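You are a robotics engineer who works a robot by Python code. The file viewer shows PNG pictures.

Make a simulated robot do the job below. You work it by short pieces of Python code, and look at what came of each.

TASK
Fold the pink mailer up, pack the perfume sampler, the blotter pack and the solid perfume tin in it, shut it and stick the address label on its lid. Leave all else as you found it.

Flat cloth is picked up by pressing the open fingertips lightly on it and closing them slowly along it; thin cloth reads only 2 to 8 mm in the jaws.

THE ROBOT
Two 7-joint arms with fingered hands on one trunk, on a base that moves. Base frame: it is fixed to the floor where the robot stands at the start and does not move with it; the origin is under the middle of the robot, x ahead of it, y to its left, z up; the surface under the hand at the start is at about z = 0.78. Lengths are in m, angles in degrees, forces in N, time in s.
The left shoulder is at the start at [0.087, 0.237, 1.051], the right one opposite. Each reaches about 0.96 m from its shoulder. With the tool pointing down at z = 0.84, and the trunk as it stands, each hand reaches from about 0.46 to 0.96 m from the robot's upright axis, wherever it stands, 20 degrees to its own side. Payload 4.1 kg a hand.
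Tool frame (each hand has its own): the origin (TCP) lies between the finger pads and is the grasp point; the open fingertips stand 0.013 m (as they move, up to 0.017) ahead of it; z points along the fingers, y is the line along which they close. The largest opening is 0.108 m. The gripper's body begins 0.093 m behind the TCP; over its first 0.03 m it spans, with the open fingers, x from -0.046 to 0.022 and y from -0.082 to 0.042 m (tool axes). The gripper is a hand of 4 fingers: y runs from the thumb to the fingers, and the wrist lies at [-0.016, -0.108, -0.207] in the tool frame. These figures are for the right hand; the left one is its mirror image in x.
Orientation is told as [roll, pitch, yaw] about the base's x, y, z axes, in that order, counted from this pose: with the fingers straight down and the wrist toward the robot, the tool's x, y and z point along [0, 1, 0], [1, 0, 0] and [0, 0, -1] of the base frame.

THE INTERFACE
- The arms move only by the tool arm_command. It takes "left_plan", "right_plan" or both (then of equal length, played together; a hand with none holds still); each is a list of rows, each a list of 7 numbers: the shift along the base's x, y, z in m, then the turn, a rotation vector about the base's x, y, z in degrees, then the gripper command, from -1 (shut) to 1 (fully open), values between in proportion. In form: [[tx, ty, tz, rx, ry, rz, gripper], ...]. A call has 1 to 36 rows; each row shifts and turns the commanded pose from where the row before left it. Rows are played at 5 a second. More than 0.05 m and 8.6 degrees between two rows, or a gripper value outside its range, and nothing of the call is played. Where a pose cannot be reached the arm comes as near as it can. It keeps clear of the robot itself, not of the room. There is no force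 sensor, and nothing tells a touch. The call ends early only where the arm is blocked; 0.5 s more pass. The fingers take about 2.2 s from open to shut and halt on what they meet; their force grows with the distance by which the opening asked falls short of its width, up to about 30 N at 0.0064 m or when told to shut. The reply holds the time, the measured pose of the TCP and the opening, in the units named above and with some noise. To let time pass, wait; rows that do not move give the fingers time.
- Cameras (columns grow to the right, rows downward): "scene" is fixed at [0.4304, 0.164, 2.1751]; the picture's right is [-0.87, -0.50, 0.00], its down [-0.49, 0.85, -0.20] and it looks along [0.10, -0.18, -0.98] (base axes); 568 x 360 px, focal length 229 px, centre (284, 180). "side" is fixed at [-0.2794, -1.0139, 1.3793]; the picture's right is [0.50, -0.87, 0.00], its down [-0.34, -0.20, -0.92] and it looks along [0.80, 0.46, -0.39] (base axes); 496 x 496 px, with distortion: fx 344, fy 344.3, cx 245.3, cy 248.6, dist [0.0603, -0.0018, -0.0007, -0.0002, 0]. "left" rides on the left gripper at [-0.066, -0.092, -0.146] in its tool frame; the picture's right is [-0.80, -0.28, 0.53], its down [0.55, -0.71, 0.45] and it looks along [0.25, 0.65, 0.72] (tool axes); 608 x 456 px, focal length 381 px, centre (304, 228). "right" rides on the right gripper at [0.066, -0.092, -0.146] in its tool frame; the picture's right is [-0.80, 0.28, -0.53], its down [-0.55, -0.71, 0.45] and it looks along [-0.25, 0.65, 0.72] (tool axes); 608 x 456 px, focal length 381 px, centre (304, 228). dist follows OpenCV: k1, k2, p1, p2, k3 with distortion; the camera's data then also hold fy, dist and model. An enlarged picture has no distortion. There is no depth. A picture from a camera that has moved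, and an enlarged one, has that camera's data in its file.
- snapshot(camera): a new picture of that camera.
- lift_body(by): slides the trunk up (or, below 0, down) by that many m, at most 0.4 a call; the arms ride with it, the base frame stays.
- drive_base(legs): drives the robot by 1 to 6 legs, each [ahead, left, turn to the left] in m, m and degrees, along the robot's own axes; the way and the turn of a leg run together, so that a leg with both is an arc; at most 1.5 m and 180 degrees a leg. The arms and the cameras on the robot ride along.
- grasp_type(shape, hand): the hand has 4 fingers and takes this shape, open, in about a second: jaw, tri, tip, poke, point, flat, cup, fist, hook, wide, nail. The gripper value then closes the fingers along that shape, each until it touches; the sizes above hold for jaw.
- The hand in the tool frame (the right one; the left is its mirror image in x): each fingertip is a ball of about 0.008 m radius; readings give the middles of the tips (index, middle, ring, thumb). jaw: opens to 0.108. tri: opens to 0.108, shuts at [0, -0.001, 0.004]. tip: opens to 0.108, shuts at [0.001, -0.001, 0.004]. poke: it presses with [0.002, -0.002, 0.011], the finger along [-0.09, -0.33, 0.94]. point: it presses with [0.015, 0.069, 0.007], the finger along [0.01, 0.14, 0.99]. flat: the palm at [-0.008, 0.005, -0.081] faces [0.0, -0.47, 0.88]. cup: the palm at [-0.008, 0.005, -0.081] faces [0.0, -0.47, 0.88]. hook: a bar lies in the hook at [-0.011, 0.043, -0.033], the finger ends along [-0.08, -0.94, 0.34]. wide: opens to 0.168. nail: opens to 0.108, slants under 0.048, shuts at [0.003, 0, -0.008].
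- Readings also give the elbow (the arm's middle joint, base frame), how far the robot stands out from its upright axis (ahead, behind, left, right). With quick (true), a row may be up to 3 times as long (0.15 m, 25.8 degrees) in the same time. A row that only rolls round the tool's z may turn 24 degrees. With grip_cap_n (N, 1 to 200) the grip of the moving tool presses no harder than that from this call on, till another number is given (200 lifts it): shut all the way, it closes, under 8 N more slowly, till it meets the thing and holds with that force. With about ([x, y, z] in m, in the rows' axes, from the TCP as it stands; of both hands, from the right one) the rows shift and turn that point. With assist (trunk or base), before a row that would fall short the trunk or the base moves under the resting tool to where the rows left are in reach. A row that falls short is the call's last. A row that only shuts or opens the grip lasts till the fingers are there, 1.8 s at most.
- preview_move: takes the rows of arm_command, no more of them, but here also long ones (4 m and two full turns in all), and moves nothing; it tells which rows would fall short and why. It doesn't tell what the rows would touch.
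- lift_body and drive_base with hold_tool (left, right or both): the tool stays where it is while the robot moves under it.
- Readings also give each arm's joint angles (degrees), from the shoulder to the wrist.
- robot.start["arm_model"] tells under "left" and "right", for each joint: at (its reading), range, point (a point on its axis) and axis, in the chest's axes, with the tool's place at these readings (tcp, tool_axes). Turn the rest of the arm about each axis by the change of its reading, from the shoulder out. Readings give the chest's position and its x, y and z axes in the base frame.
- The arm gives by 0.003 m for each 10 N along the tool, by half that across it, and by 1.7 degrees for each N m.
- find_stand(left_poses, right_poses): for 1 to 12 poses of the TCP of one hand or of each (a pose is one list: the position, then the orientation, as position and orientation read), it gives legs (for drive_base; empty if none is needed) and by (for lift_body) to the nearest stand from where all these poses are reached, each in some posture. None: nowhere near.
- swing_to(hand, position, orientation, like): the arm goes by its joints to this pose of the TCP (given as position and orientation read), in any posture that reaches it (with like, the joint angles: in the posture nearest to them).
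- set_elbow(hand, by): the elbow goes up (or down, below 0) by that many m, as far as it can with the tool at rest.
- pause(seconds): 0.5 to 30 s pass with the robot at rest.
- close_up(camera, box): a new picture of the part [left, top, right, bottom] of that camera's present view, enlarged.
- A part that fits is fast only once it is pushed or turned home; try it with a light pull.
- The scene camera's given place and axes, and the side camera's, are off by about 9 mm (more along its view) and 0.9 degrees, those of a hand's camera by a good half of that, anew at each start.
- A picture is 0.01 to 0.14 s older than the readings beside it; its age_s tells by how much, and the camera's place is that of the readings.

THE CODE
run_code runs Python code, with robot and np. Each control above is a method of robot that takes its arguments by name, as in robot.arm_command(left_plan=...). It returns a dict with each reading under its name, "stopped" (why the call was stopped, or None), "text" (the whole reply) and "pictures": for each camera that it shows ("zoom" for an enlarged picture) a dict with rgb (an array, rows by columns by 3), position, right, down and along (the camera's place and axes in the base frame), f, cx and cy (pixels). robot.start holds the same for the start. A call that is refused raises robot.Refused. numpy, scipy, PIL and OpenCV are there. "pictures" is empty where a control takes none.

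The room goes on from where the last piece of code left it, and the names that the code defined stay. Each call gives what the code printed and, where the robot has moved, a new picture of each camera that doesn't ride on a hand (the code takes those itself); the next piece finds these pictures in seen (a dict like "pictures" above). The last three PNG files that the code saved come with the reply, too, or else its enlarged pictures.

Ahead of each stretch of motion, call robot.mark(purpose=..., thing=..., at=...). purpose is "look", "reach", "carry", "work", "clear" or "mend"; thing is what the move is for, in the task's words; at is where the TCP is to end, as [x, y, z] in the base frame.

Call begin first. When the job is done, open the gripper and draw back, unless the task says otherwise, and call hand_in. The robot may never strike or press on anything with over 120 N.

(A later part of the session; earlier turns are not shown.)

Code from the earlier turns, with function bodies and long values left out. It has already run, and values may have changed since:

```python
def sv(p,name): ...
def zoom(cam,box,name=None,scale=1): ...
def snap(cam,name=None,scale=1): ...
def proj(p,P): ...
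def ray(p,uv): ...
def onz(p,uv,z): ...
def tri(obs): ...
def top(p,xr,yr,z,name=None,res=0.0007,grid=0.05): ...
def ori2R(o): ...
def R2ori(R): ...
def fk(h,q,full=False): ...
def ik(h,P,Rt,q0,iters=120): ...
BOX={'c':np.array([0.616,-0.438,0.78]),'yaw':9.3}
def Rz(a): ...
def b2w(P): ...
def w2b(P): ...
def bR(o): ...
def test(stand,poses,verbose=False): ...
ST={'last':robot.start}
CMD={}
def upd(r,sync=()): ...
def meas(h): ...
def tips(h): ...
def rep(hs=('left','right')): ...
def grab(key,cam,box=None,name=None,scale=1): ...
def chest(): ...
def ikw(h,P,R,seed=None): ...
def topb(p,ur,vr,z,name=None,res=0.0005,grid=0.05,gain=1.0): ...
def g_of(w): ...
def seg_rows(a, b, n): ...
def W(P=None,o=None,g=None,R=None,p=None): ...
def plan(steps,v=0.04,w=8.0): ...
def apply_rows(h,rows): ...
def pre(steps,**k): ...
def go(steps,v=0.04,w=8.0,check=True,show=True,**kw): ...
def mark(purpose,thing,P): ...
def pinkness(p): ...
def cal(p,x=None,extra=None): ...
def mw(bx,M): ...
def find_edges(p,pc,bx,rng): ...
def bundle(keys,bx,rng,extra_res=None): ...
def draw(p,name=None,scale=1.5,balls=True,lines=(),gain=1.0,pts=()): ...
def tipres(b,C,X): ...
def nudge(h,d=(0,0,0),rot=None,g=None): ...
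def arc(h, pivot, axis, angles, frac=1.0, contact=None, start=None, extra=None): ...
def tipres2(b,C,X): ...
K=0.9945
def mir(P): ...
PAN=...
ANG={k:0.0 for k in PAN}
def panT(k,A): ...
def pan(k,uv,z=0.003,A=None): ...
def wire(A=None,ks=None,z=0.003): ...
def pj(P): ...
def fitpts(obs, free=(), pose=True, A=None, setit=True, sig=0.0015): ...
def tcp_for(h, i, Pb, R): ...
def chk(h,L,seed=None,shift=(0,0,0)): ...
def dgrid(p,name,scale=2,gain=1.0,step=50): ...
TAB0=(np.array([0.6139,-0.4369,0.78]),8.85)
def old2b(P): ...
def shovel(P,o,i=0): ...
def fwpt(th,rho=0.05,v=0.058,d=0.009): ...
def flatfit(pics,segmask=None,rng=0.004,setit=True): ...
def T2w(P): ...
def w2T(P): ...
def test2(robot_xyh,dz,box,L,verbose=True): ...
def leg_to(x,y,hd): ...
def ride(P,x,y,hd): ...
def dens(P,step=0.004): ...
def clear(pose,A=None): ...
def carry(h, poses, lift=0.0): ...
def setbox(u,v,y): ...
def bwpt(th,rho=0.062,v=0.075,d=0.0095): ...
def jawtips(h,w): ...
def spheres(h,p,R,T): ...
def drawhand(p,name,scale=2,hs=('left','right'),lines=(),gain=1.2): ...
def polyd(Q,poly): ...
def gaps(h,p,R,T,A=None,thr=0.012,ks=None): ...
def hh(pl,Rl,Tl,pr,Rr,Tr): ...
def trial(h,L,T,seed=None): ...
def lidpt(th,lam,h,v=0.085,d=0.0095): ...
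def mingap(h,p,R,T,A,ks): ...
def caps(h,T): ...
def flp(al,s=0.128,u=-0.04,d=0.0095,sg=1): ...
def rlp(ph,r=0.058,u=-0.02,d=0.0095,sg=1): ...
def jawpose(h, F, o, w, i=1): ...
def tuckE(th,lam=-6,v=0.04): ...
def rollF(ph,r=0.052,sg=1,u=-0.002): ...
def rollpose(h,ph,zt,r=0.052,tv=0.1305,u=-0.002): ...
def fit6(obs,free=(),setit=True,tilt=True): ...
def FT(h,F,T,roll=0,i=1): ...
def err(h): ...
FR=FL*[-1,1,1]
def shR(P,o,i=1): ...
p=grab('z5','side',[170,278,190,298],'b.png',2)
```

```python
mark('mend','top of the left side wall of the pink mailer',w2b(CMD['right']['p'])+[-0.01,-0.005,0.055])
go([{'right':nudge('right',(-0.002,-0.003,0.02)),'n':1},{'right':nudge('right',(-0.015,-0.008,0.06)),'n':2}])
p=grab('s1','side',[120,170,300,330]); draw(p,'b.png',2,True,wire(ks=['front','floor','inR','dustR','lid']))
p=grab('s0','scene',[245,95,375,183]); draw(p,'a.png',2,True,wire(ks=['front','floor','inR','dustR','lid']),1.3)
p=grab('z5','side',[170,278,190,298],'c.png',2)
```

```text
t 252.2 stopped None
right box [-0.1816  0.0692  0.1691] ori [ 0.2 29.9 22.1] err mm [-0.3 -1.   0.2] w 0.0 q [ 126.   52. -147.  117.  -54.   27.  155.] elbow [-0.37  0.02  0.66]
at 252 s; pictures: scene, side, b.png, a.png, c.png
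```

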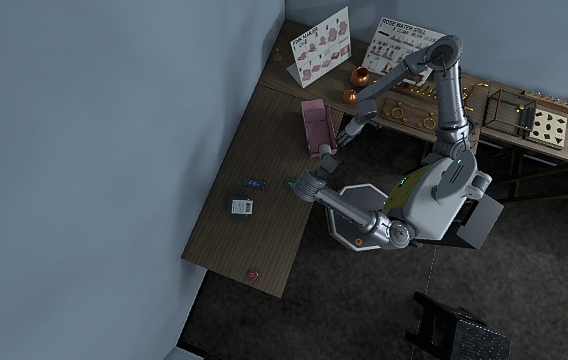

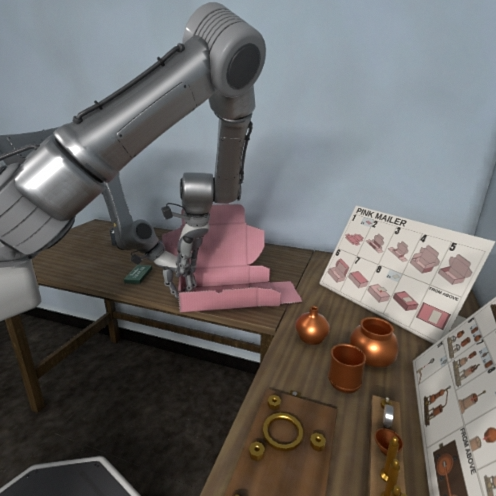

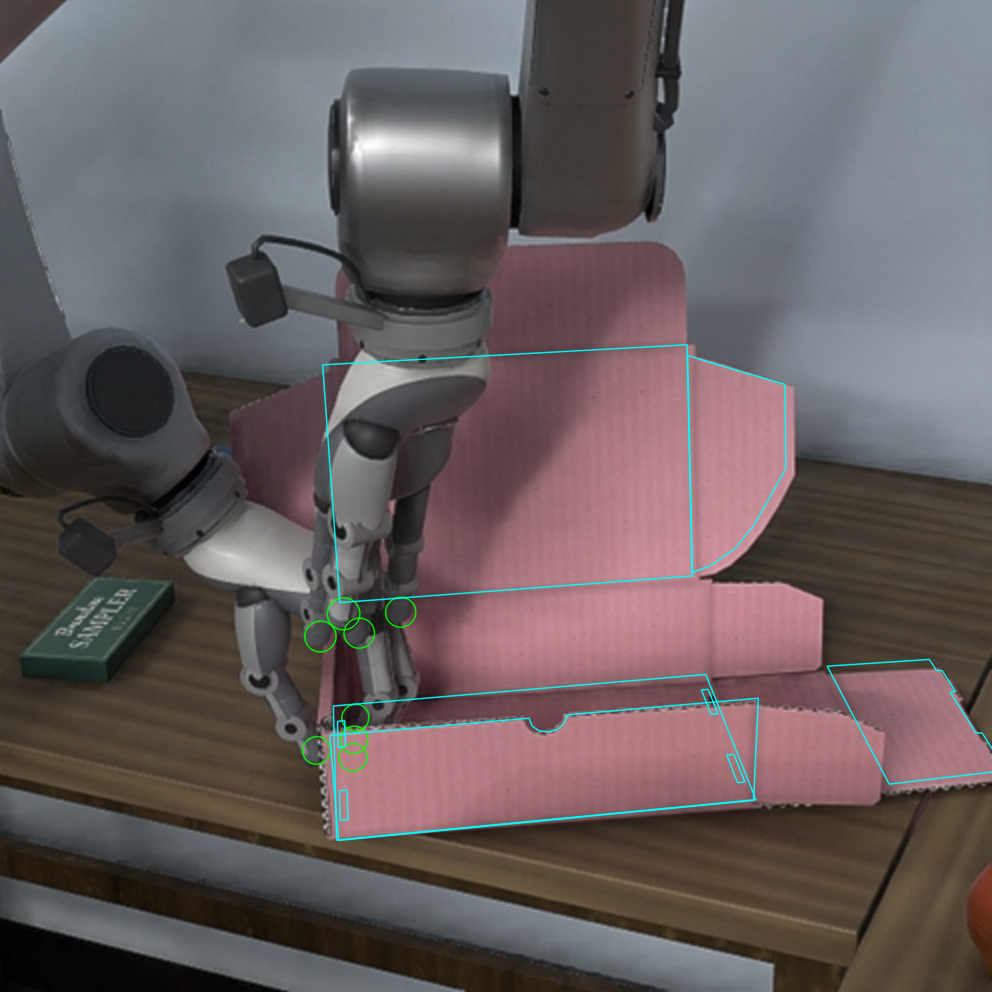

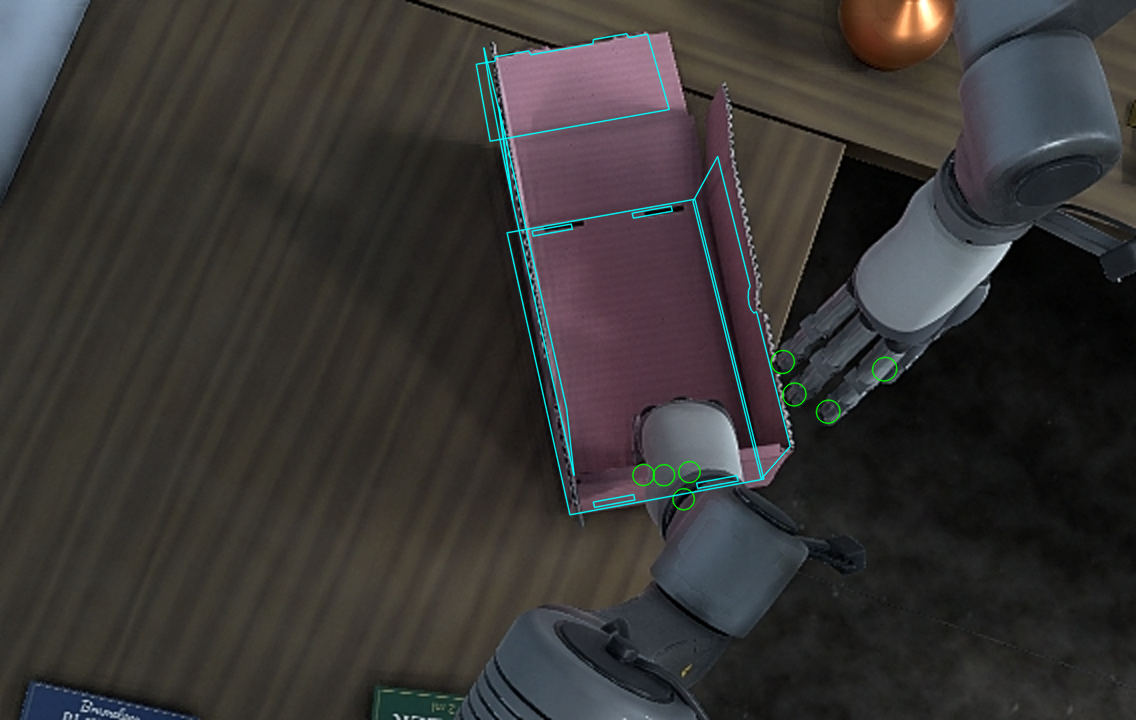

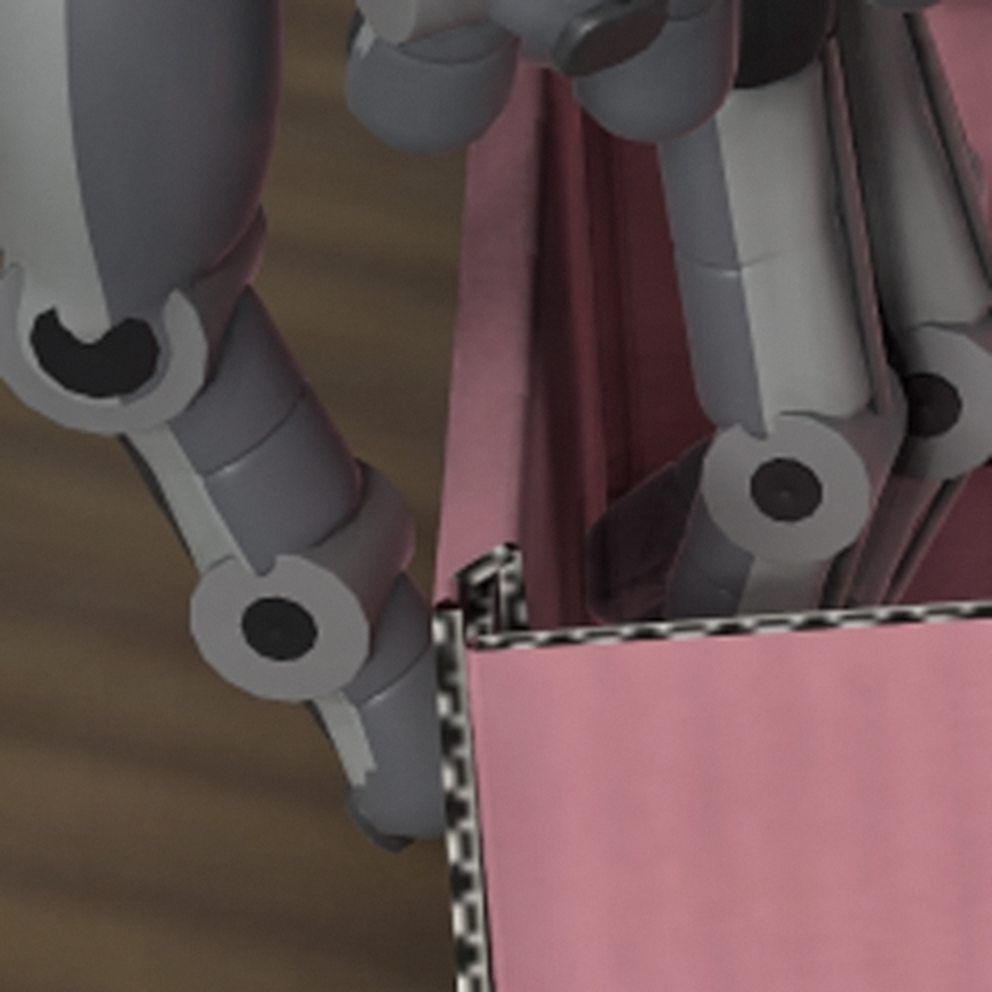

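```python
pv=b2w([-0.006,0.117,0]); BOX['c']=pv+Rz(-2.6)@(BOX['c']-pv); BOX['yaw']-=2.6
t0=w2T(BOX['c']); y0=BOX['yaw']-TAB0[1]; print(t0,y0)
poses=[(t0[0]+(-0.058-t0[0])*a,t0[1]+(0.115-t0[1])*b,y0+(-30-y0)*c) for a,b,c in[(0.2,0.15,0.08),(0.5,0.42,0.33),(0.8,0.72,0.66),(1,1,1)]]
for ps in poses: print(np.round(ps,3),clear(np.array(ps)))
CL=carry('left',poses,0.0)
sv=dict(BOX); setbox(-0.058,0.115,-30)
ringX=np.array([-0.031,0.029,-0.079])*0.5+FR[2]*0.5
def cross(z,o,u=-0.058,v=0.115): return np.array([u,v,z])-ori2R(o)@ringX
pl,Rl=CL[-1]['left']['p'],CL[-1]['left']['R']
for o in([0,-28,80],[-8,-28,80],[8,-28,80],[0,-25,70]):
    P=cross(0.084,o); trial('right',[(P,o,{})],FR); print('   ',hh(pl,Rl,jawtips('left',0.012),b2w(P),bR(o),FR),np.round(P+FR@ori2R(o).T,3).tolist())
q,ep,er,mg=ikw('left',pl,Rl); print(np.round(q),mg)
BOX.update(sv)
```

```text
[-0.0822  0.0089  0.    ] 29.35547544622299
[-0.077  0.025 24.607] [0.155 0.149 0.102]
[-0.07   0.053  9.768] [0.119 0.136 0.127]
[-0.063  0.085 -9.819] [0.137 0.092 0.199]
[ -0.058   0.115 -30.   ] [0.164 0.058 0.298]
[-0.097  0.088  0.01 ] [  0 -28  80] q [ 53  35 -90  96 -24 -12  86] mg 48 el [-0.13 -0.43  0.23] {'front': 'neck -0', 'feL': 'f2 4', 'sideL': 'f2 1', 'spineL': 'f2 -2', 'inL': 'f2 -2'}
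    f0-f2 20 [[-0.096, 0.167, 0.077], [-0.071, 0.175, 0.081], [-0.047, 0.159, 0.075], [-0.105, 0.124, 0.062]]
[-0.09   0.088  0.006] [ -8 -28  80] q [ 51  33 -89  98 -23 -22  77] mg 45 el [-0.14 -0.43  0.21] {'front': 'palm 0', 'feL': 'f1 3', 'sideL': 'f1 -0', 'spineL': 'f2 -2', 'inL': 'f2 -2'}
    th-f2 17 [[-0.091, 0.169, 0.071], [-0.066, 0.176, 0.078], [-0.043, 0.158, 0.075], [-0.101, 0.126, 0.056]]
[-0.104  0.086  0.015] [  8 -28  80] q [ 54  35 -88  92 -27  -2  95] mg 51 el [-0.13 -0.43  0.24] {'front': 'neck -3', 'feL': 'f2 4', 'sideL': 'f2 1', 'spineL': 'f2 -2', 'inL': 'f2 -2'}
    f0-f2 18 [[-0.1, 0.165, 0.083], [-0.075, 0.174, 0.084], [-0.052, 0.16, 0.075], [-0.107, 0.121, 0.068]]
[-0.103  0.091  0.012] [  0 -25  70] q [ 50  32 -87 104 -10 -31  74] mg 40 el [-0.15 -0.42  0.21] {'front': 'palm 4', 'feL': 'f2 4', 'sideL': 'f2 0', 'spineL': 'f2 -2', 'inL': 'f2 -2'}
    th-f2 13 [[-0.086, 0.173, 0.074], [-0.06, 0.176, 0.078], [-0.04, 0.156, 0.072], [-0.103, 0.131, 0.062]]
[ 66.  42. -83.  60. -51.  62.  86.] 52.58997387838821
at 252 s; pictures: none, as the robot has not moved
```

```python
obs=[('s1','dustL',(0.2705,0.1732),0.003,(229,411),2),('s1','dustR',(0.2705,-0.1732),0.003,(794,388),2),('s1','lid',(0.2993,-0.1112),0.003,(694,345),2),('s1','beR',(0.131,-0.1918),0.003,(822,600),2),('s1','back',(0.1492,-0.119),0.003,(710,579),2),('s1','floor',(-0.0766,0.119),0.0,(332,838),2),('s1','feR',(-0.131,-0.1918),0.0,(884,732),2),('s1','front',(-0.1488,0.119),0.0015,(329,728),2),
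('s0','inR',(-0.0716,-0.2703),0.003,(667,33),2),('s0','dustR',(0.2705,-0.1732),0.0015,(493,43),2),('s0','front',(-0.1488,0.119),0.0015,(792,447),2),('s0','feR',(-0.131,-0.1918),0.0015,(725,84),2),('s0','dustL',(0.216,0.1732),0.0015,(582,526),2),('s0','floor',(-0.057,-0.1155),0.003,(683,208),2),('s0','floor',(0.025,-0.1155),0.003,(583,223),2),('s0','sideL',(0.0785,0.12),0.0,(570,515),2)]
x=fit6(obs,free=('back','lid','front','feR')); rep()
pl,Rl=meas('left'); TL=jawtips('left',0.011); wj=0.016
for o in([0,-20,90],[0,-28,90],[-5,-25,85],[0,-25,80],[5,-25,75]):
    for u in(-0.062,-0.068):
        P=jawpose('right',[u,0.114,0.084],o,wj); trial('right',[(P,o,{'spineL':90,'inL':90})],jawtips('right',wj)); print('   ',hh(pl,Rl,TL,b2w(P),bR(o),jawtips('right',wj)),np.round(P+jawtips('right',wj)@ori2R(o).T,3).tolist())
```

```text
shift mm [0.  0.8 2.9] yaw 0.67 roll 0.34 pitch 1.04 {'back': 86.5, 'lid': -4.5, 'front': 86.1, 'feR': -11.9} rms 0.8 max 2.8 at 7
t 252.2 stopped None
left box [-0.0054  0.1212  0.0236] ori [  0.2  -0.5 -93.7] err mm [1.6 1.4 0.7] w 0.0104 q [  99.   30. -135.  112.   -3.  -31.  126.] elbow [0.18 0.38 0.49]
right box [-0.1785  0.0626  0.1691] ori [ 0.2 29.9 24. ] err mm [-0.3 -1.   0.2] w 0.0 q [ 126.   52. -147.  117.  -54.   27.  155.] elbow [-0.37  0.    0.66]
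[-0.072  0.098  0.082] [  0 -20  90] q [ 66  46 -87  76 -37  78  67] mg 36 el [-0.38 -0.07  0.33] {'front': 'th 0', 'feL': 'f1 4', 'sideL': 'f1 1', 'spineL': 'f1 -0', 'inL': 'f1 0'}
    palm-f2 5 [[-0.081, 0.114, 0.084], [-0.062, 0.114, 0.084], [-0.044, 0.113, 0.088], [-0.072, 0.083, 0.074]]
[-0.078  0.098  0.082] [  0 -20  90] q [ 66  46 -86  77 -38  78  67] mg 37 el [-0.38 -0.07  0.34] {'front': 'th -6', 'feL': 'f1 4', 'sideL': 'f1 1', 'spineL': 'f1 -0', 'inL': 'f1 0'}
    palm-f2 11 [[-0.087, 0.114, 0.084], [-0.068, 0.114, 0.084], [-0.05, 0.113, 0.088], [-0.078, 0.083, 0.074]]
[-0.072  0.098  0.08 ] [  0 -28  90] q [ 64  44 -88  70 -30  83  62] mg 32 el [-0.37 -0.06  0.32] {'front': 'th -0', 'feL': 'f0 4', 'sideL': 'f1 1', 'spineL': 'f1 -0', 'inL': 'f1 0'}
    palm-f2 5 [[-0.081, 0.114, 0.084], [-0.062, 0.114, 0.084], [-0.044, 0.112, 0.088], [-0.072, 0.085, 0.07]]
[-0.078  0.098  0.08 ] [  0 -28  90] q [ 64  45 -87  72 -31  83  62] mg 32 el [-0.38 -0.06  0.32] {'front': 'th -6', 'feL': 'f1 4', 'sideL': 'f1 1', 'spineL': 'f1 -0', 'inL': 'f1 0'}
    palm-f2 11 [[-0.087, 0.114, 0.084], [-0.068, 0.114, 0.084], [-0.05, 0.112, 0.088], [-0.078, 0.085, 0.07]]
[-0.074  0.099  0.08 ] [ -5 -25  85] q [ 60  49 -82  79 -34  73  65] mg 42 el [-0.41 -0.07  0.32] {'front': 'th -3', 'feL': 'f0 2', 'sideL': 'f0 -1', 'spineL': 'f1 -0', 'inL': 'f1 0'}
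    palm-f2 7 [[-0.081, 0.116, 0.082], [-0.062, 0.114, 0.084], [-0.045, 0.11, 0.089], [-0.074, 0.085, 0.07]]
[-0.08   0.099  0.08 ] [ -5 -25  85] q [ 60  50 -82  80 -34  72  65] mg 42 el [-0.42 -0.07  0.32] {'front': 'th -9', 'feL': 'f0 4', 'sideL': 'f1 1', 'spineL': 'f1 -0', 'inL': 'f1 0'}
    palm-f2 13 [[-0.087, 0.116, 0.082], [-0.068, 0.114, 0.084], [-0.051, 0.11, 0.089], [-0.08, 0.085, 0.07]]
[-0.075  0.1    0.081] [  0 -25  80] q [ 60  49 -83  79 -34  72  70] mg 42 el [-0.41 -0.07  0.32] {'front': 'th -5', 'feL': 'f0 4', 'sideL': 'f0 0', 'spineL': 'f1 -0', 'inL': 'f1 0'}
    palm-f2 4 [[-0.081, 0.117, 0.084], [-0.062, 0.114, 0.084], [-0.045, 0.109, 0.088], [-0.077, 0.086, 0.071]]
[-0.081  0.1    0.081] [  0 -25  80] q [ 60  50 -83  80 -34  72  70] mg 43 el [-0.42 -0.07  0.32] {'front': 'th -8', 'feL': 'f1 4', 'sideL': 'f1 1', 'spineL': 'f1 -0', 'inL': 'f1 0'}
    palm-f2 10 [[-0.087, 0.117, 0.084], [-0.068, 0.114, 0.084], [-0.051, 0.109, 0.088], [-0.083, 0.086, 0.071]]
[-0.076  0.1    0.082] [  5 -25  75] q [ 60  49 -83  79 -33  72  75] mg 43 el [-0.41 -0.07  0.32] {'front': 'th -7', 'feL': 'f1 4', 'sideL': 'f1 1', 'spineL': 'f1 -0', 'inL': 'f1 0'}
    palm-f2 1 [[-0.08, 0.118, 0.085], [-0.062, 0.114, 0.084], [-0.045, 0.108, 0.086], [-0.079, 0.087, 0.072]]
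[-0.082  0.1    0.082] [  5 -25  75] q [ 60  50 -83  80 -33  72  75] mg 43 el [-0.42 -0.07  0.32] {'front': 'th -6', 'feL': 'f1 4', 'sideL': 'f1 1', 'spineL': 'f1 -0', 'inL': 'f1 0'}
    palm-f2 7 [[-0.086, 0.118, 0.085], [-0.068, 0.114, 0.084], [-0.051, 0.108, 0.086], [-0.085, 0.087, 0.072]]
at 252 s; pictures: none, as the robot has not moved
```

```python
SL,NL=spheres('left',pl,Rl,ST['last']['left_fingertips']); res=[]
A={'spineL':90,'inL':90}
for i in(0,1,2):
  for wj in(0.0,0.02):
    TT=jawtips('right',wj)
    for yaw in(45,60,75,90,105,120):
      for pit in(0,-10,-20,-30):
        for rol in(-20,-10,0,10,20,30):
          for u in(-0.056,-0.066):
            o=[rol,pit,yaw]; P=jawpose('right',[u,0.114,0.084],o,wj,i); R=bR(o); S,N=spheres('right',b2w(P),R,TT)
            a=(np.linalg.norm(S[:,None,:3]-SL[None,:,:3],axis=2)-S[:,None,3]-SL[None,:,3]).min()
            if a<0.006: continue
            B=(S[:,:3]-BOX['c'])@Rz(BOX['yaw']); m=1
            for k in('front','sideL','spineL','inL'):
                Rp,tp=panT(k,{**ANG,**A}); L=(B-tp)@Rp; d=np.hypot(polyd(L[:,:2],np.array(PAN[k][3])*K),L[:,2]-0.0015)-S[:,3]-0.0015
                keep=(N!='f%d'%i)|(k=='front'); m=min(m,d[keep].min())
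            res.append((min(a/2,m),a,m,i,wj,o,u))
res.sort(key=lambda r:-r[0])
for i in(0,1,2):
    for r in [r for r in res if r[3]==i][:6]: print(np.round(r[1:3],4),r[3:])
```

```text
[0.0079 0.0064] (0, 0.0, [-20, 0, 120], -0.066)
[0.0088 0.0038] (0, 0.0, [-10, 0, 120], -0.066)
[0.0073 0.003 ] (0, 0.0, [-10, -10, 120], -0.066)
[0.0073 0.0026] (0, 0.0, [-20, -20, 45], -0.066)
[ 0.0103 -0.    ] (0, 0.0, [-20, -30, 45], -0.066)
[ 0.0076 -0.0047] (0, 0.02, [-20, -20, 45], -0.066)
[0.0087 0.0046] (1, 0.02, [10, -30, 45], -0.066)
[0.0086 0.0029] (1, 0.02, [0, -20, 45], -0.066)
[0.0144 0.0029] (1, 0.02, [0, -30, 45], -0.066)
[0.0111 0.0026] (1, 0.02, [0, 0, 120], -0.056)
[0.009  0.0025] (1, 0.02, [0, -10, 120], -0.056)
[0.0116 0.0025] (1, 0.0, [0, -10, 120], -0.056)
[0.0103 0.0058] (2, 0.02, [30, -30, 45], -0.066)
[0.0095 0.0045] (2, 0.02, [20, 0, 90], -0.066)
[0.0092 0.0045] (2, 0.0, [20, 0, 90], -0.066)
[0.0108 0.0044] (2, 0.02, [20, -10, 90], -0.066)
[0.0108 0.0044] (2, 0.0, [20, -10, 90], -0.066)
[0.0119 0.0043] (2, 0.02, [20, 0, 105], -0.066)
at 252 s; pictures: none, as the robot has not moved
```

```python
upd(robot.grasp_type(shape='jaw',hand='right'))
oP=[20,-10,90]; wj=0.02
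lw=nudge('left',(0.03,0,-0.003)); BOX['c']=b2w([0.03,0,0])
Pm=jawpose('right',[-0.085,0.10,0.135],[12,5,62],0.05,2); Pp=jawpose('right',[-0.066,0.1155,0.102],oP,wj,2)
trial('right',[(Pm,[12,5,62],{}),(Pp,oP,{})],jawtips('right',0.04))
steps=[{'left':lw,'right':W(Pm,[12,5,62],g_of(0.05)),'n':6},{'right':W(Pp,oP,g_of(wj)),'n':5}]
if pre(steps):
    mark('mend','top of the left side wall of the pink mailer',Pp); go(steps); print(np.round([w2b(t) for t in tips('right')],4))
    p=grab('z3','side',[152,262,192,302]); draw(p,'a.png',2,True,wire(ks=['sideL','spineL','front']))
    p=grab('r','right'); draw(p,'c.png',1.5,True,wire(ks=['sideL','spineL','front']),1.2)
```

```text
[-0.124  0.084  0.144] [12  5 62] q [ 79  56 -91  94 -52  63 114] mg 50 el [-0.43 -0.08  0.43] {}
[-0.092  0.096  0.108] [ 20 -10  90] q [ 78  37 -96  67 -39  89  81] mg 25 el [-0.32 -0.05  0.38] {}
11 rows; every row is in reach
t 255.8 stopped None
left box [-0.0057  0.1202  0.0216] ori [  0.3  -0.6 -93.7] err mm [1.3 0.5 1.7] w 0.0101 q [  97.   33. -135.  109.   -4.  -28.  125.] elbow [0.16 0.4  0.48]
right box [-0.0926  0.0975  0.1085] ori [ 20.  -10.2  90. ] err mm [-0.3  1.4  0.2] w 0.0216 q [  85.   37. -109.   70.  -29.   84.   76.] elbow [-0.31 -0.04  0.42]
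[[-0.102   0.1142  0.1109]
 [-0.0846  0.1158  0.1044]
 [-0.0675  0.1175  0.1026]
 [-0.0928  0.0797  0.1019]]
at 256 s; pictures: scene, side, a.png, c.png
```

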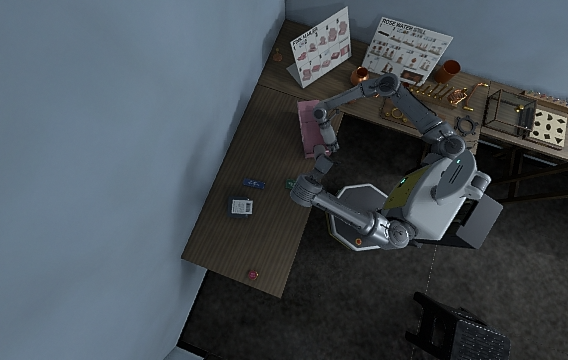

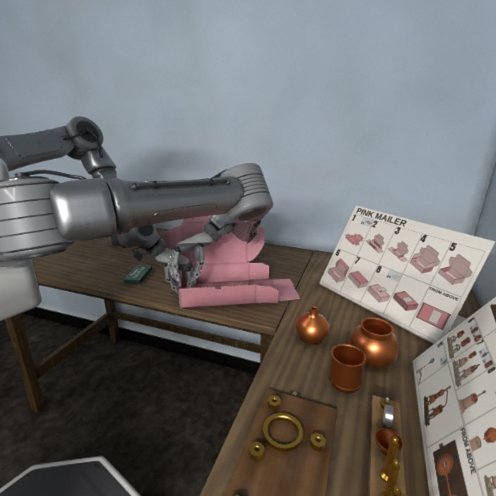

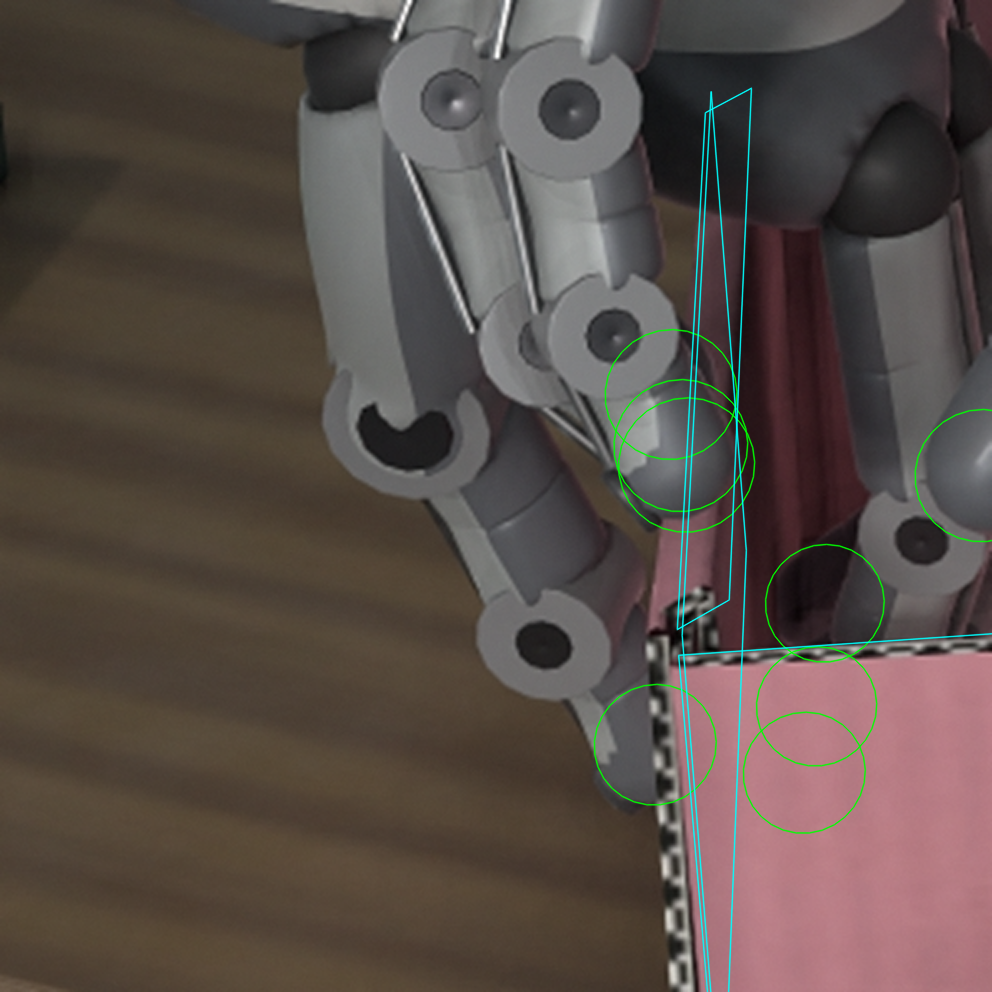

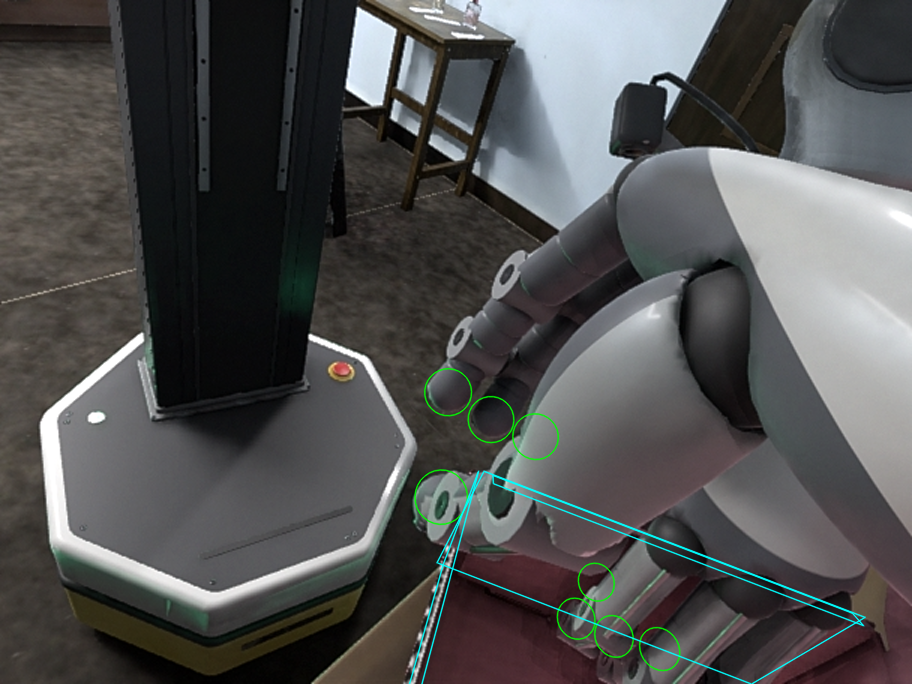

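```python
go([{'right':nudge('right',(0.004,-0.003,-0.007)),'n':2},{'right':nudge('right',(0.004,-0.003,-0.022)),'n':4}],grip_cap_n=200); print(np.round([w2b(t) for t in tips('right')],4)); rep(('left',))
p=grab('z3','side',[162,272,192,302],'a.png',2)
```

```text
t 257.5 stopped None
right box [-0.0881  0.0926  0.0887] ori [ 19.6 -10.4  90. ] err mm [ 0.3 -0.5  2.4] w 0.0206 q [  83.   35. -109.   67.  -29.   84.   74.] elbow [-0.31 -0.04  0.4 ]
[[-0.0985  0.1101  0.0901]
 [-0.08    0.1108  0.0847]
 [-0.0615  0.1106  0.0829]
 [-0.0883  0.0748  0.0821]]
t 257.5 stopped None
left box [-0.0057  0.1202  0.0215] ori [  0.3  -0.6 -93.7] err mm [1.3 0.5 1.6] w 0.0101 q [  97.   33. -135.  109.   -5.  -28.  125.] elbow [0.16 0.4  0.48]
at 258 s; pictures: scene, side, a.png
```

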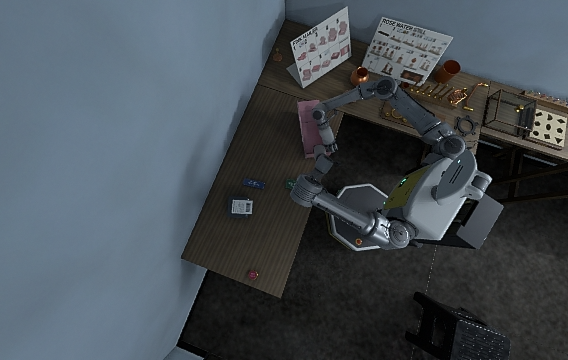

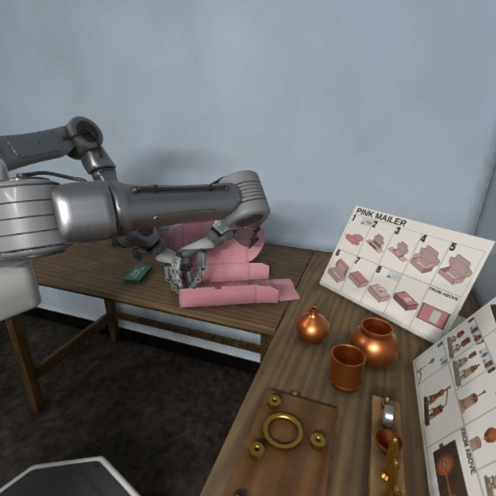

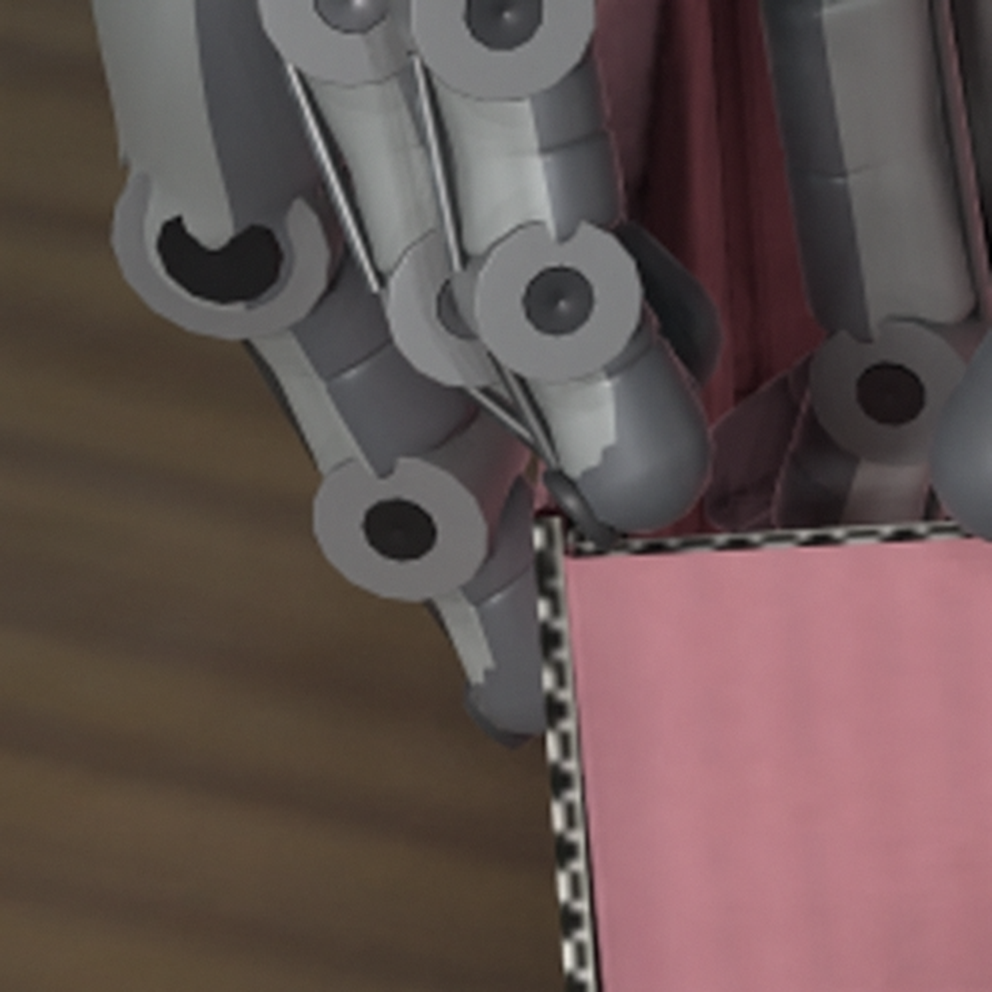

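```python
rep()
p=grab('a1','side',[150,255,210,315]); draw(p,'s1.png',scale=1.6,gain=1.2,balls=False)
p=grab('a2','right'); draw(p,'s2.png',scale=1.6,gain=1.1)
p=grab('a3','left'); draw(p,'s3.png',scale=1.6,gain=1.1)
```

```text
t 257.5 stopped None
left box [-0.0057  0.1202  0.0215] ori [  0.3  -0.6 -93.7] err mm [1.3 0.5 1.6] w 0.0101 q [  97.   33. -135.  109.   -5.  -28.  125.] elbow [0.16 0.4  0.48]
right box [-0.0881  0.0926  0.0887] ori [ 19.6 -10.4  90. ] err mm [ 0.3 -0.5  2.4] w 0.0206 q [  83.   35. -109.   67.  -29.   84.   74.] elbow [-0.31 -0.04  0.4 ]
at 258 s; pictures: s1.png, s2.png, s3.png
```

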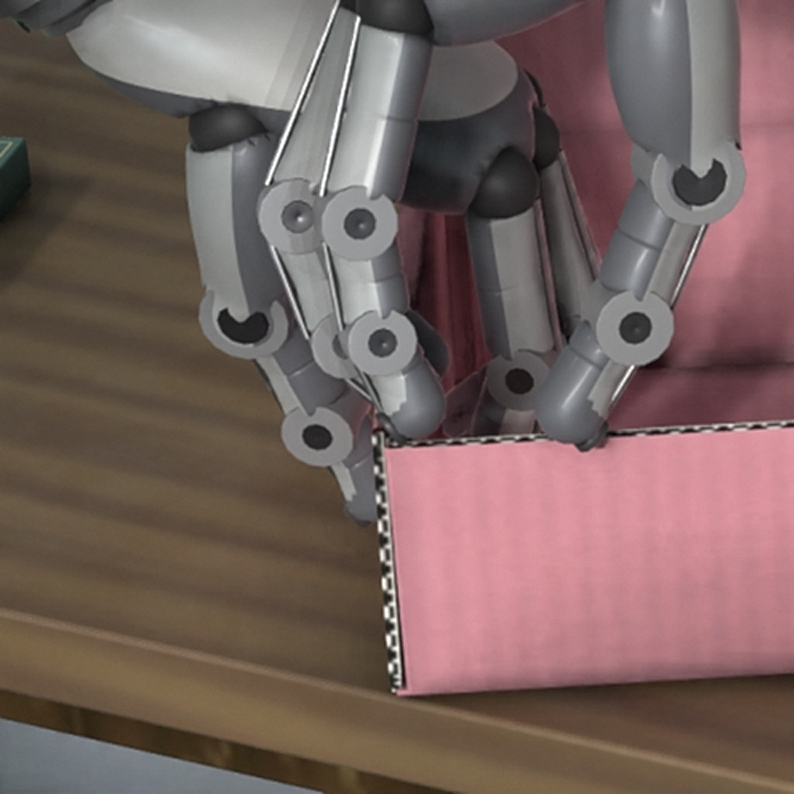

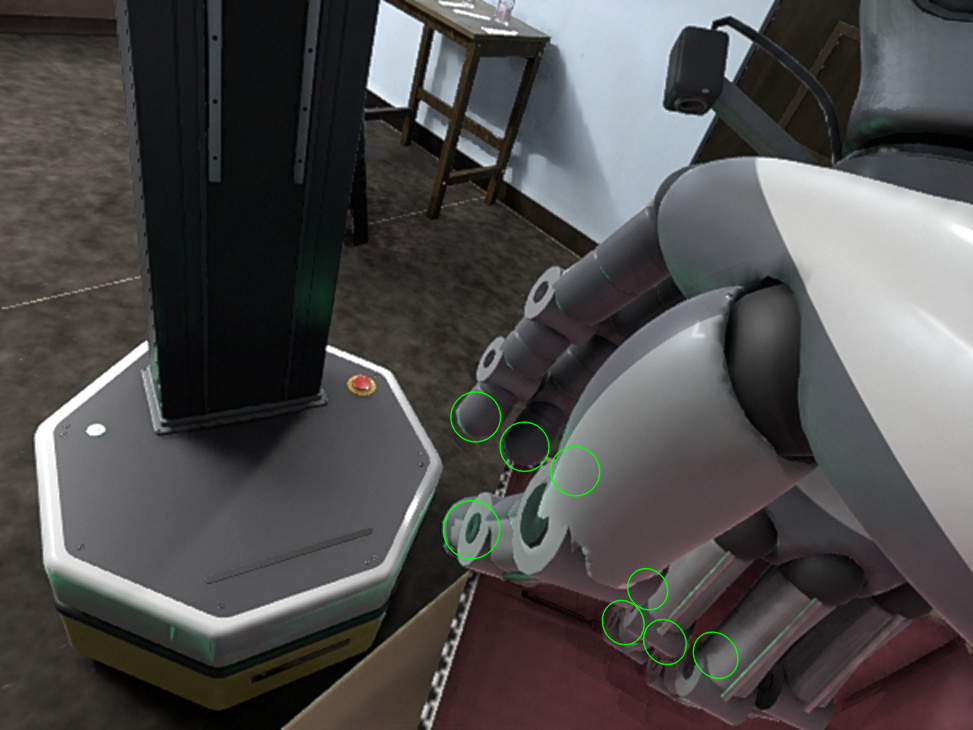

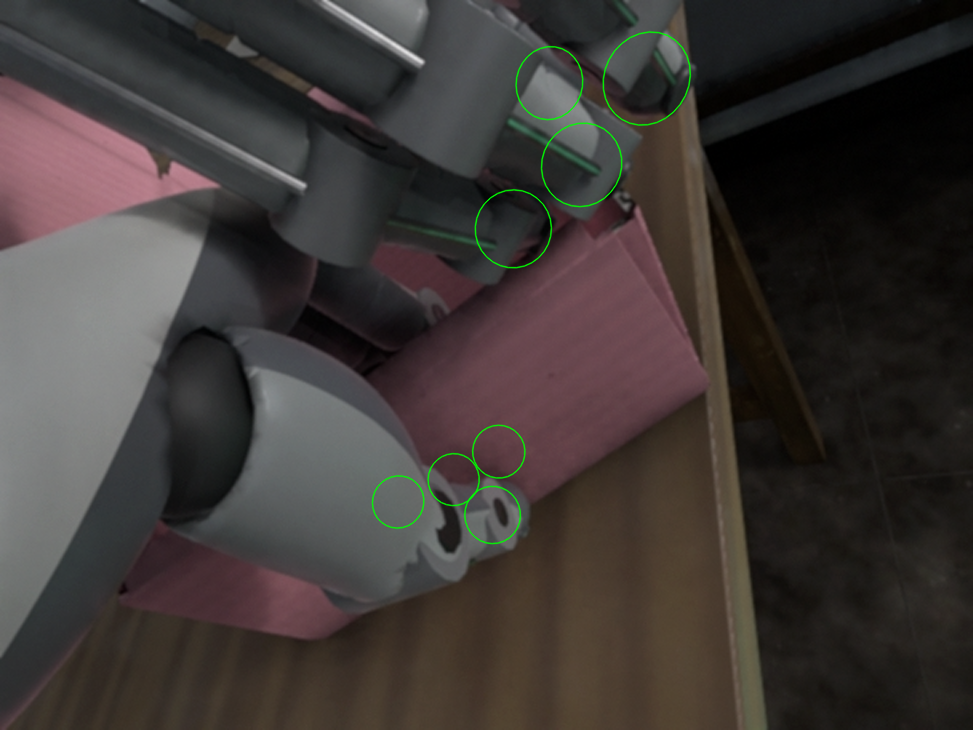

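```python
p=grab('a4','left',[280,90,420,195]); draw(p,'s1.png',scale=1.6,gain=2.0,balls=False)
draw(p,'s2.png',scale=1.6,gain=2.0,balls=True,lines=wire(ANG,['sideL','spineL','inL']))
p=grab('a5','side',[165,275,195,305]); draw(p,'s3.png',scale=1.6,gain=1.5,balls=True)
for h in('left','right'): print(h,[w2b(t) for t in tips(h)])
```

```text
left [array([-0.015 ,  0.1074,  0.0177]), array([0.0024, 0.106 , 0.0178]), array([0.0203, 0.1047, 0.0237]), array([-0.0059,  0.1252,  0.0192])]
right [array([-0.0985,  0.1101,  0.0901]), array([-0.08  ,  0.1108,  0.0847]), array([-0.0615,  0.1106,  0.0829]), array([-0.0883,  0.0748,  0.0821])]
at 258 s; pictures: s1.png, s2.png, s3.png
```

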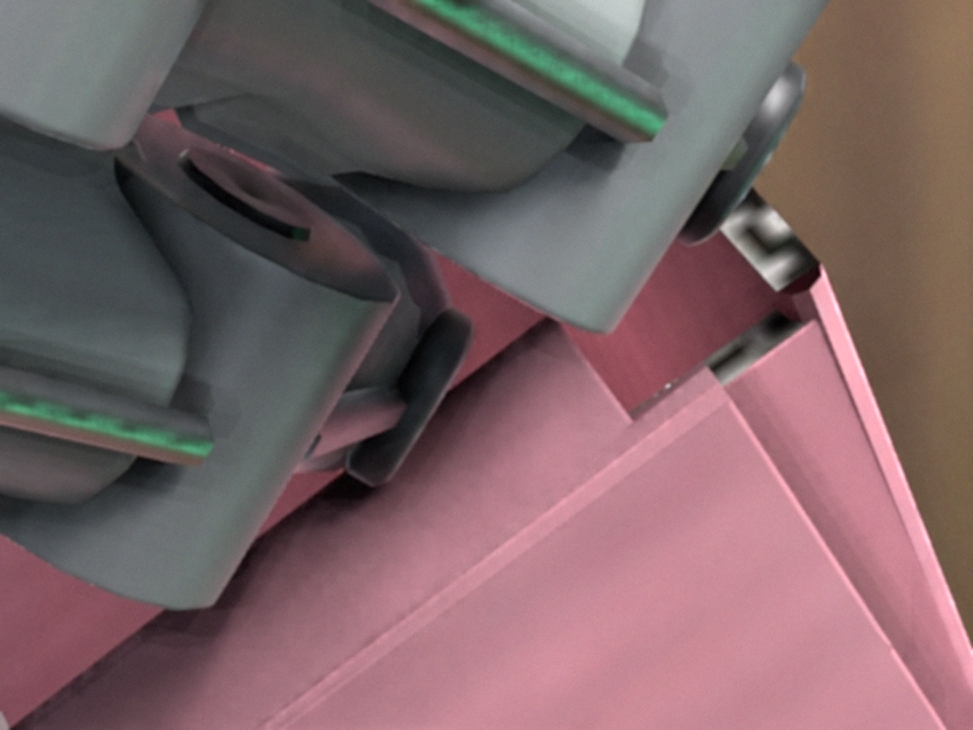

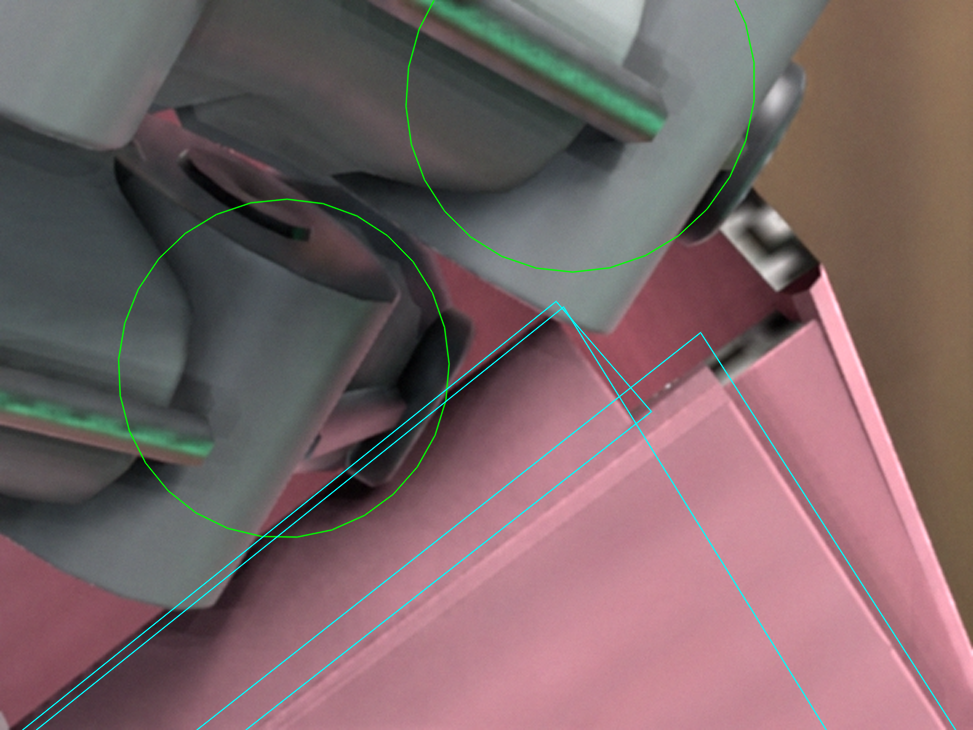

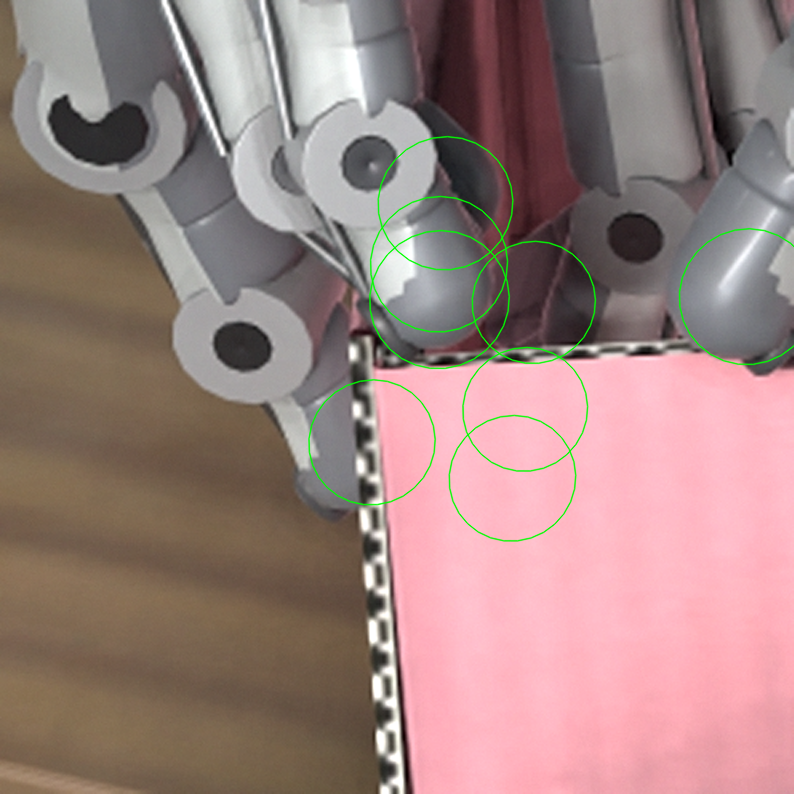

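```python
mark('work','pink mailer',w2b(CMD['right']['p'])+[0,0.002,-0.004])
go([{'right':nudge('right',(0,0.002,-0.004)),'n':2}])
print([w2b(t) for t in tips('right')])
p=grab('a6','left',[280,90,420,195]); draw(p,'s1.png',scale=1.6,gain=2.0,balls=False)
p=grab('a7','side',[165,275,195,305]); draw(p,'s3.png',scale=1.6,gain=1.5,balls=False)
```

```text
t 258.4 stopped None
right box [-0.0881  0.0946  0.0891] ori [ 19.3 -10.6  89.9] err mm [ 0.2 -0.5  6.8] w 0.0205 q [  83.   35. -109.   67.  -29.   84.   74.] elbow [-0.31 -0.04  0.4 ]
[array([-0.0985,  0.1121,  0.0905]), array([-0.08  ,  0.1128,  0.0852]), array([-0.0615,  0.1125,  0.0835]), array([-0.0893,  0.0769,  0.083 ])]
at 258 s; pictures: scene, side, s1.png, s3.png
```

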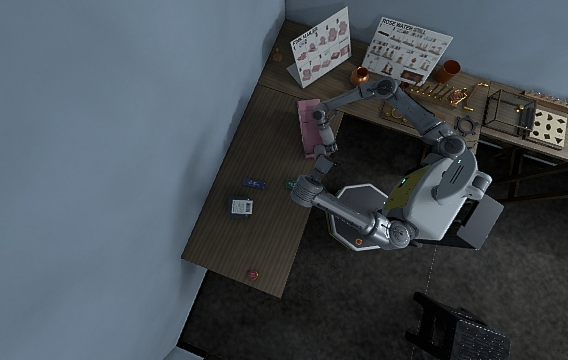

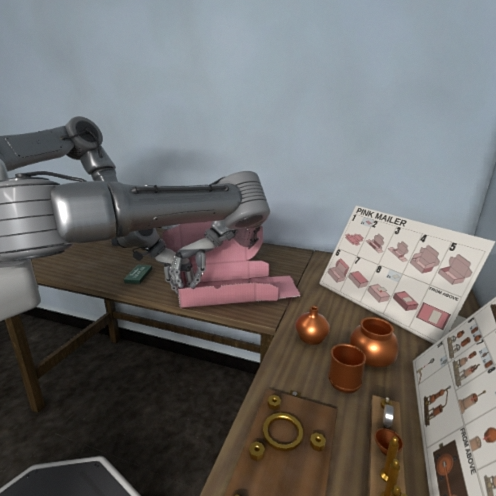

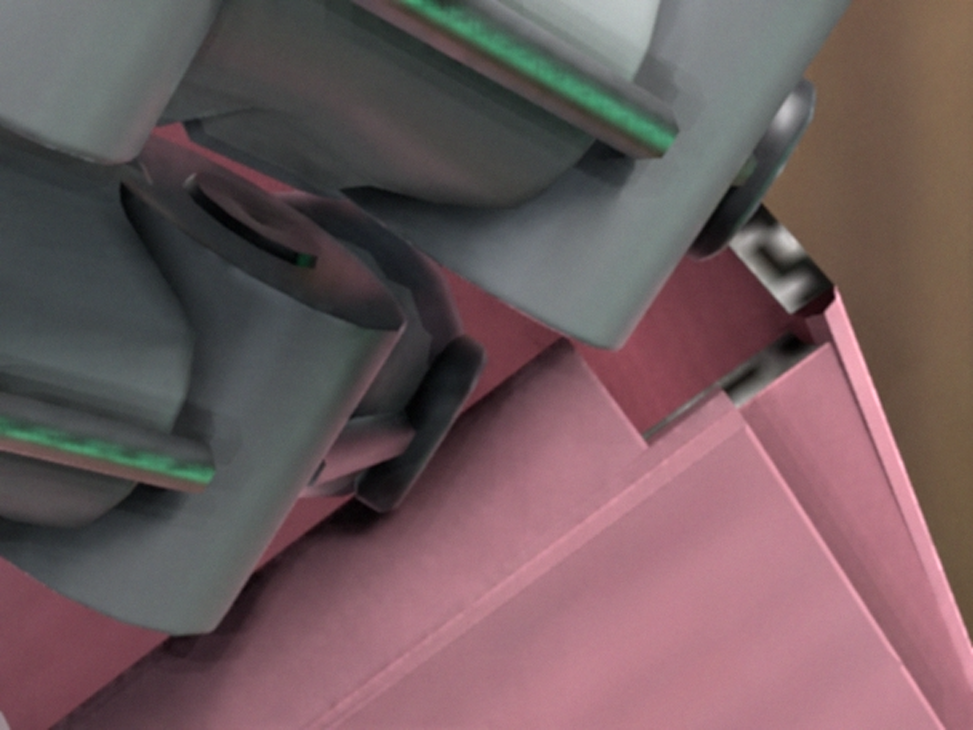

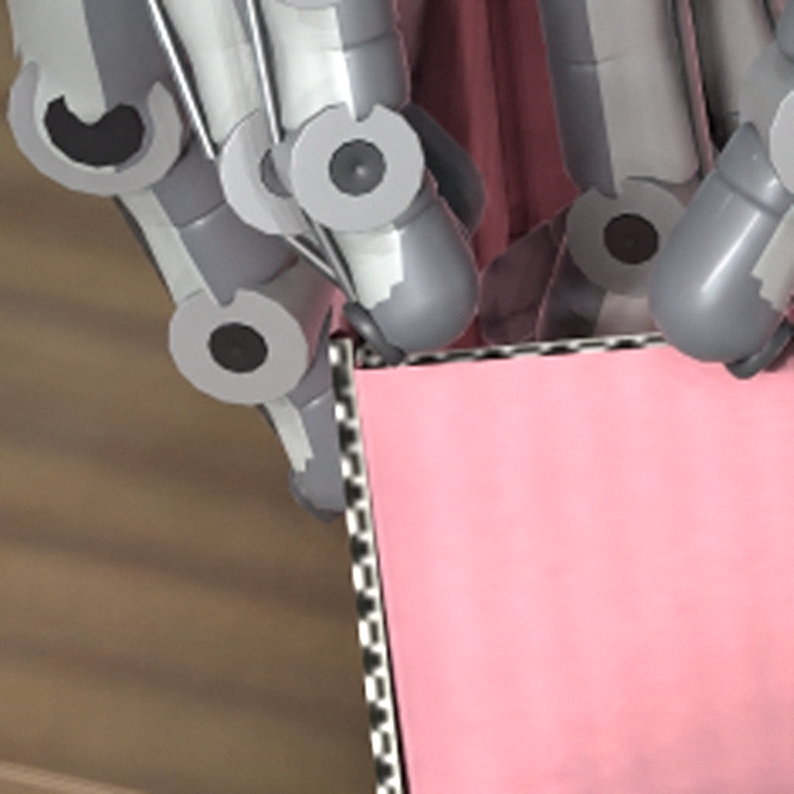

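```python
go([{'right':nudge('right',(0,-0.0015,-0.004)),'n':2}])
print([w2b(t) for t in tips('right')], err('left'))
p=grab('a8','left',[280,90,420,195]); draw(p,'s1.png',scale=1.6,gain=2.0,balls=False)
p=grab('a9','side',[165,275,195,305]); draw(p,'s3.png',scale=1.6,gain=1.5,balls=False)
```

```text
t 259.3 stopped None
right box [-0.0869  0.0932  0.088 ] ori [ 18.9 -10.9  89.9] err mm [ 1.4 -0.4  9.7] w 0.0173 q [  82.   35. -109.   66.  -29.   84.   73.] elbow [-0.31 -0.04  0.4 ]
[array([-0.0973,  0.1107,  0.0894]), array([-0.0788,  0.1115,  0.0843]), array([-0.0611,  0.1124,  0.0832]), array([-0.0877,  0.077 ,  0.0821])] [1.5946 1.3446 0.0803]
at 259 s; pictures: scene, side, s1.png, s3.png
```

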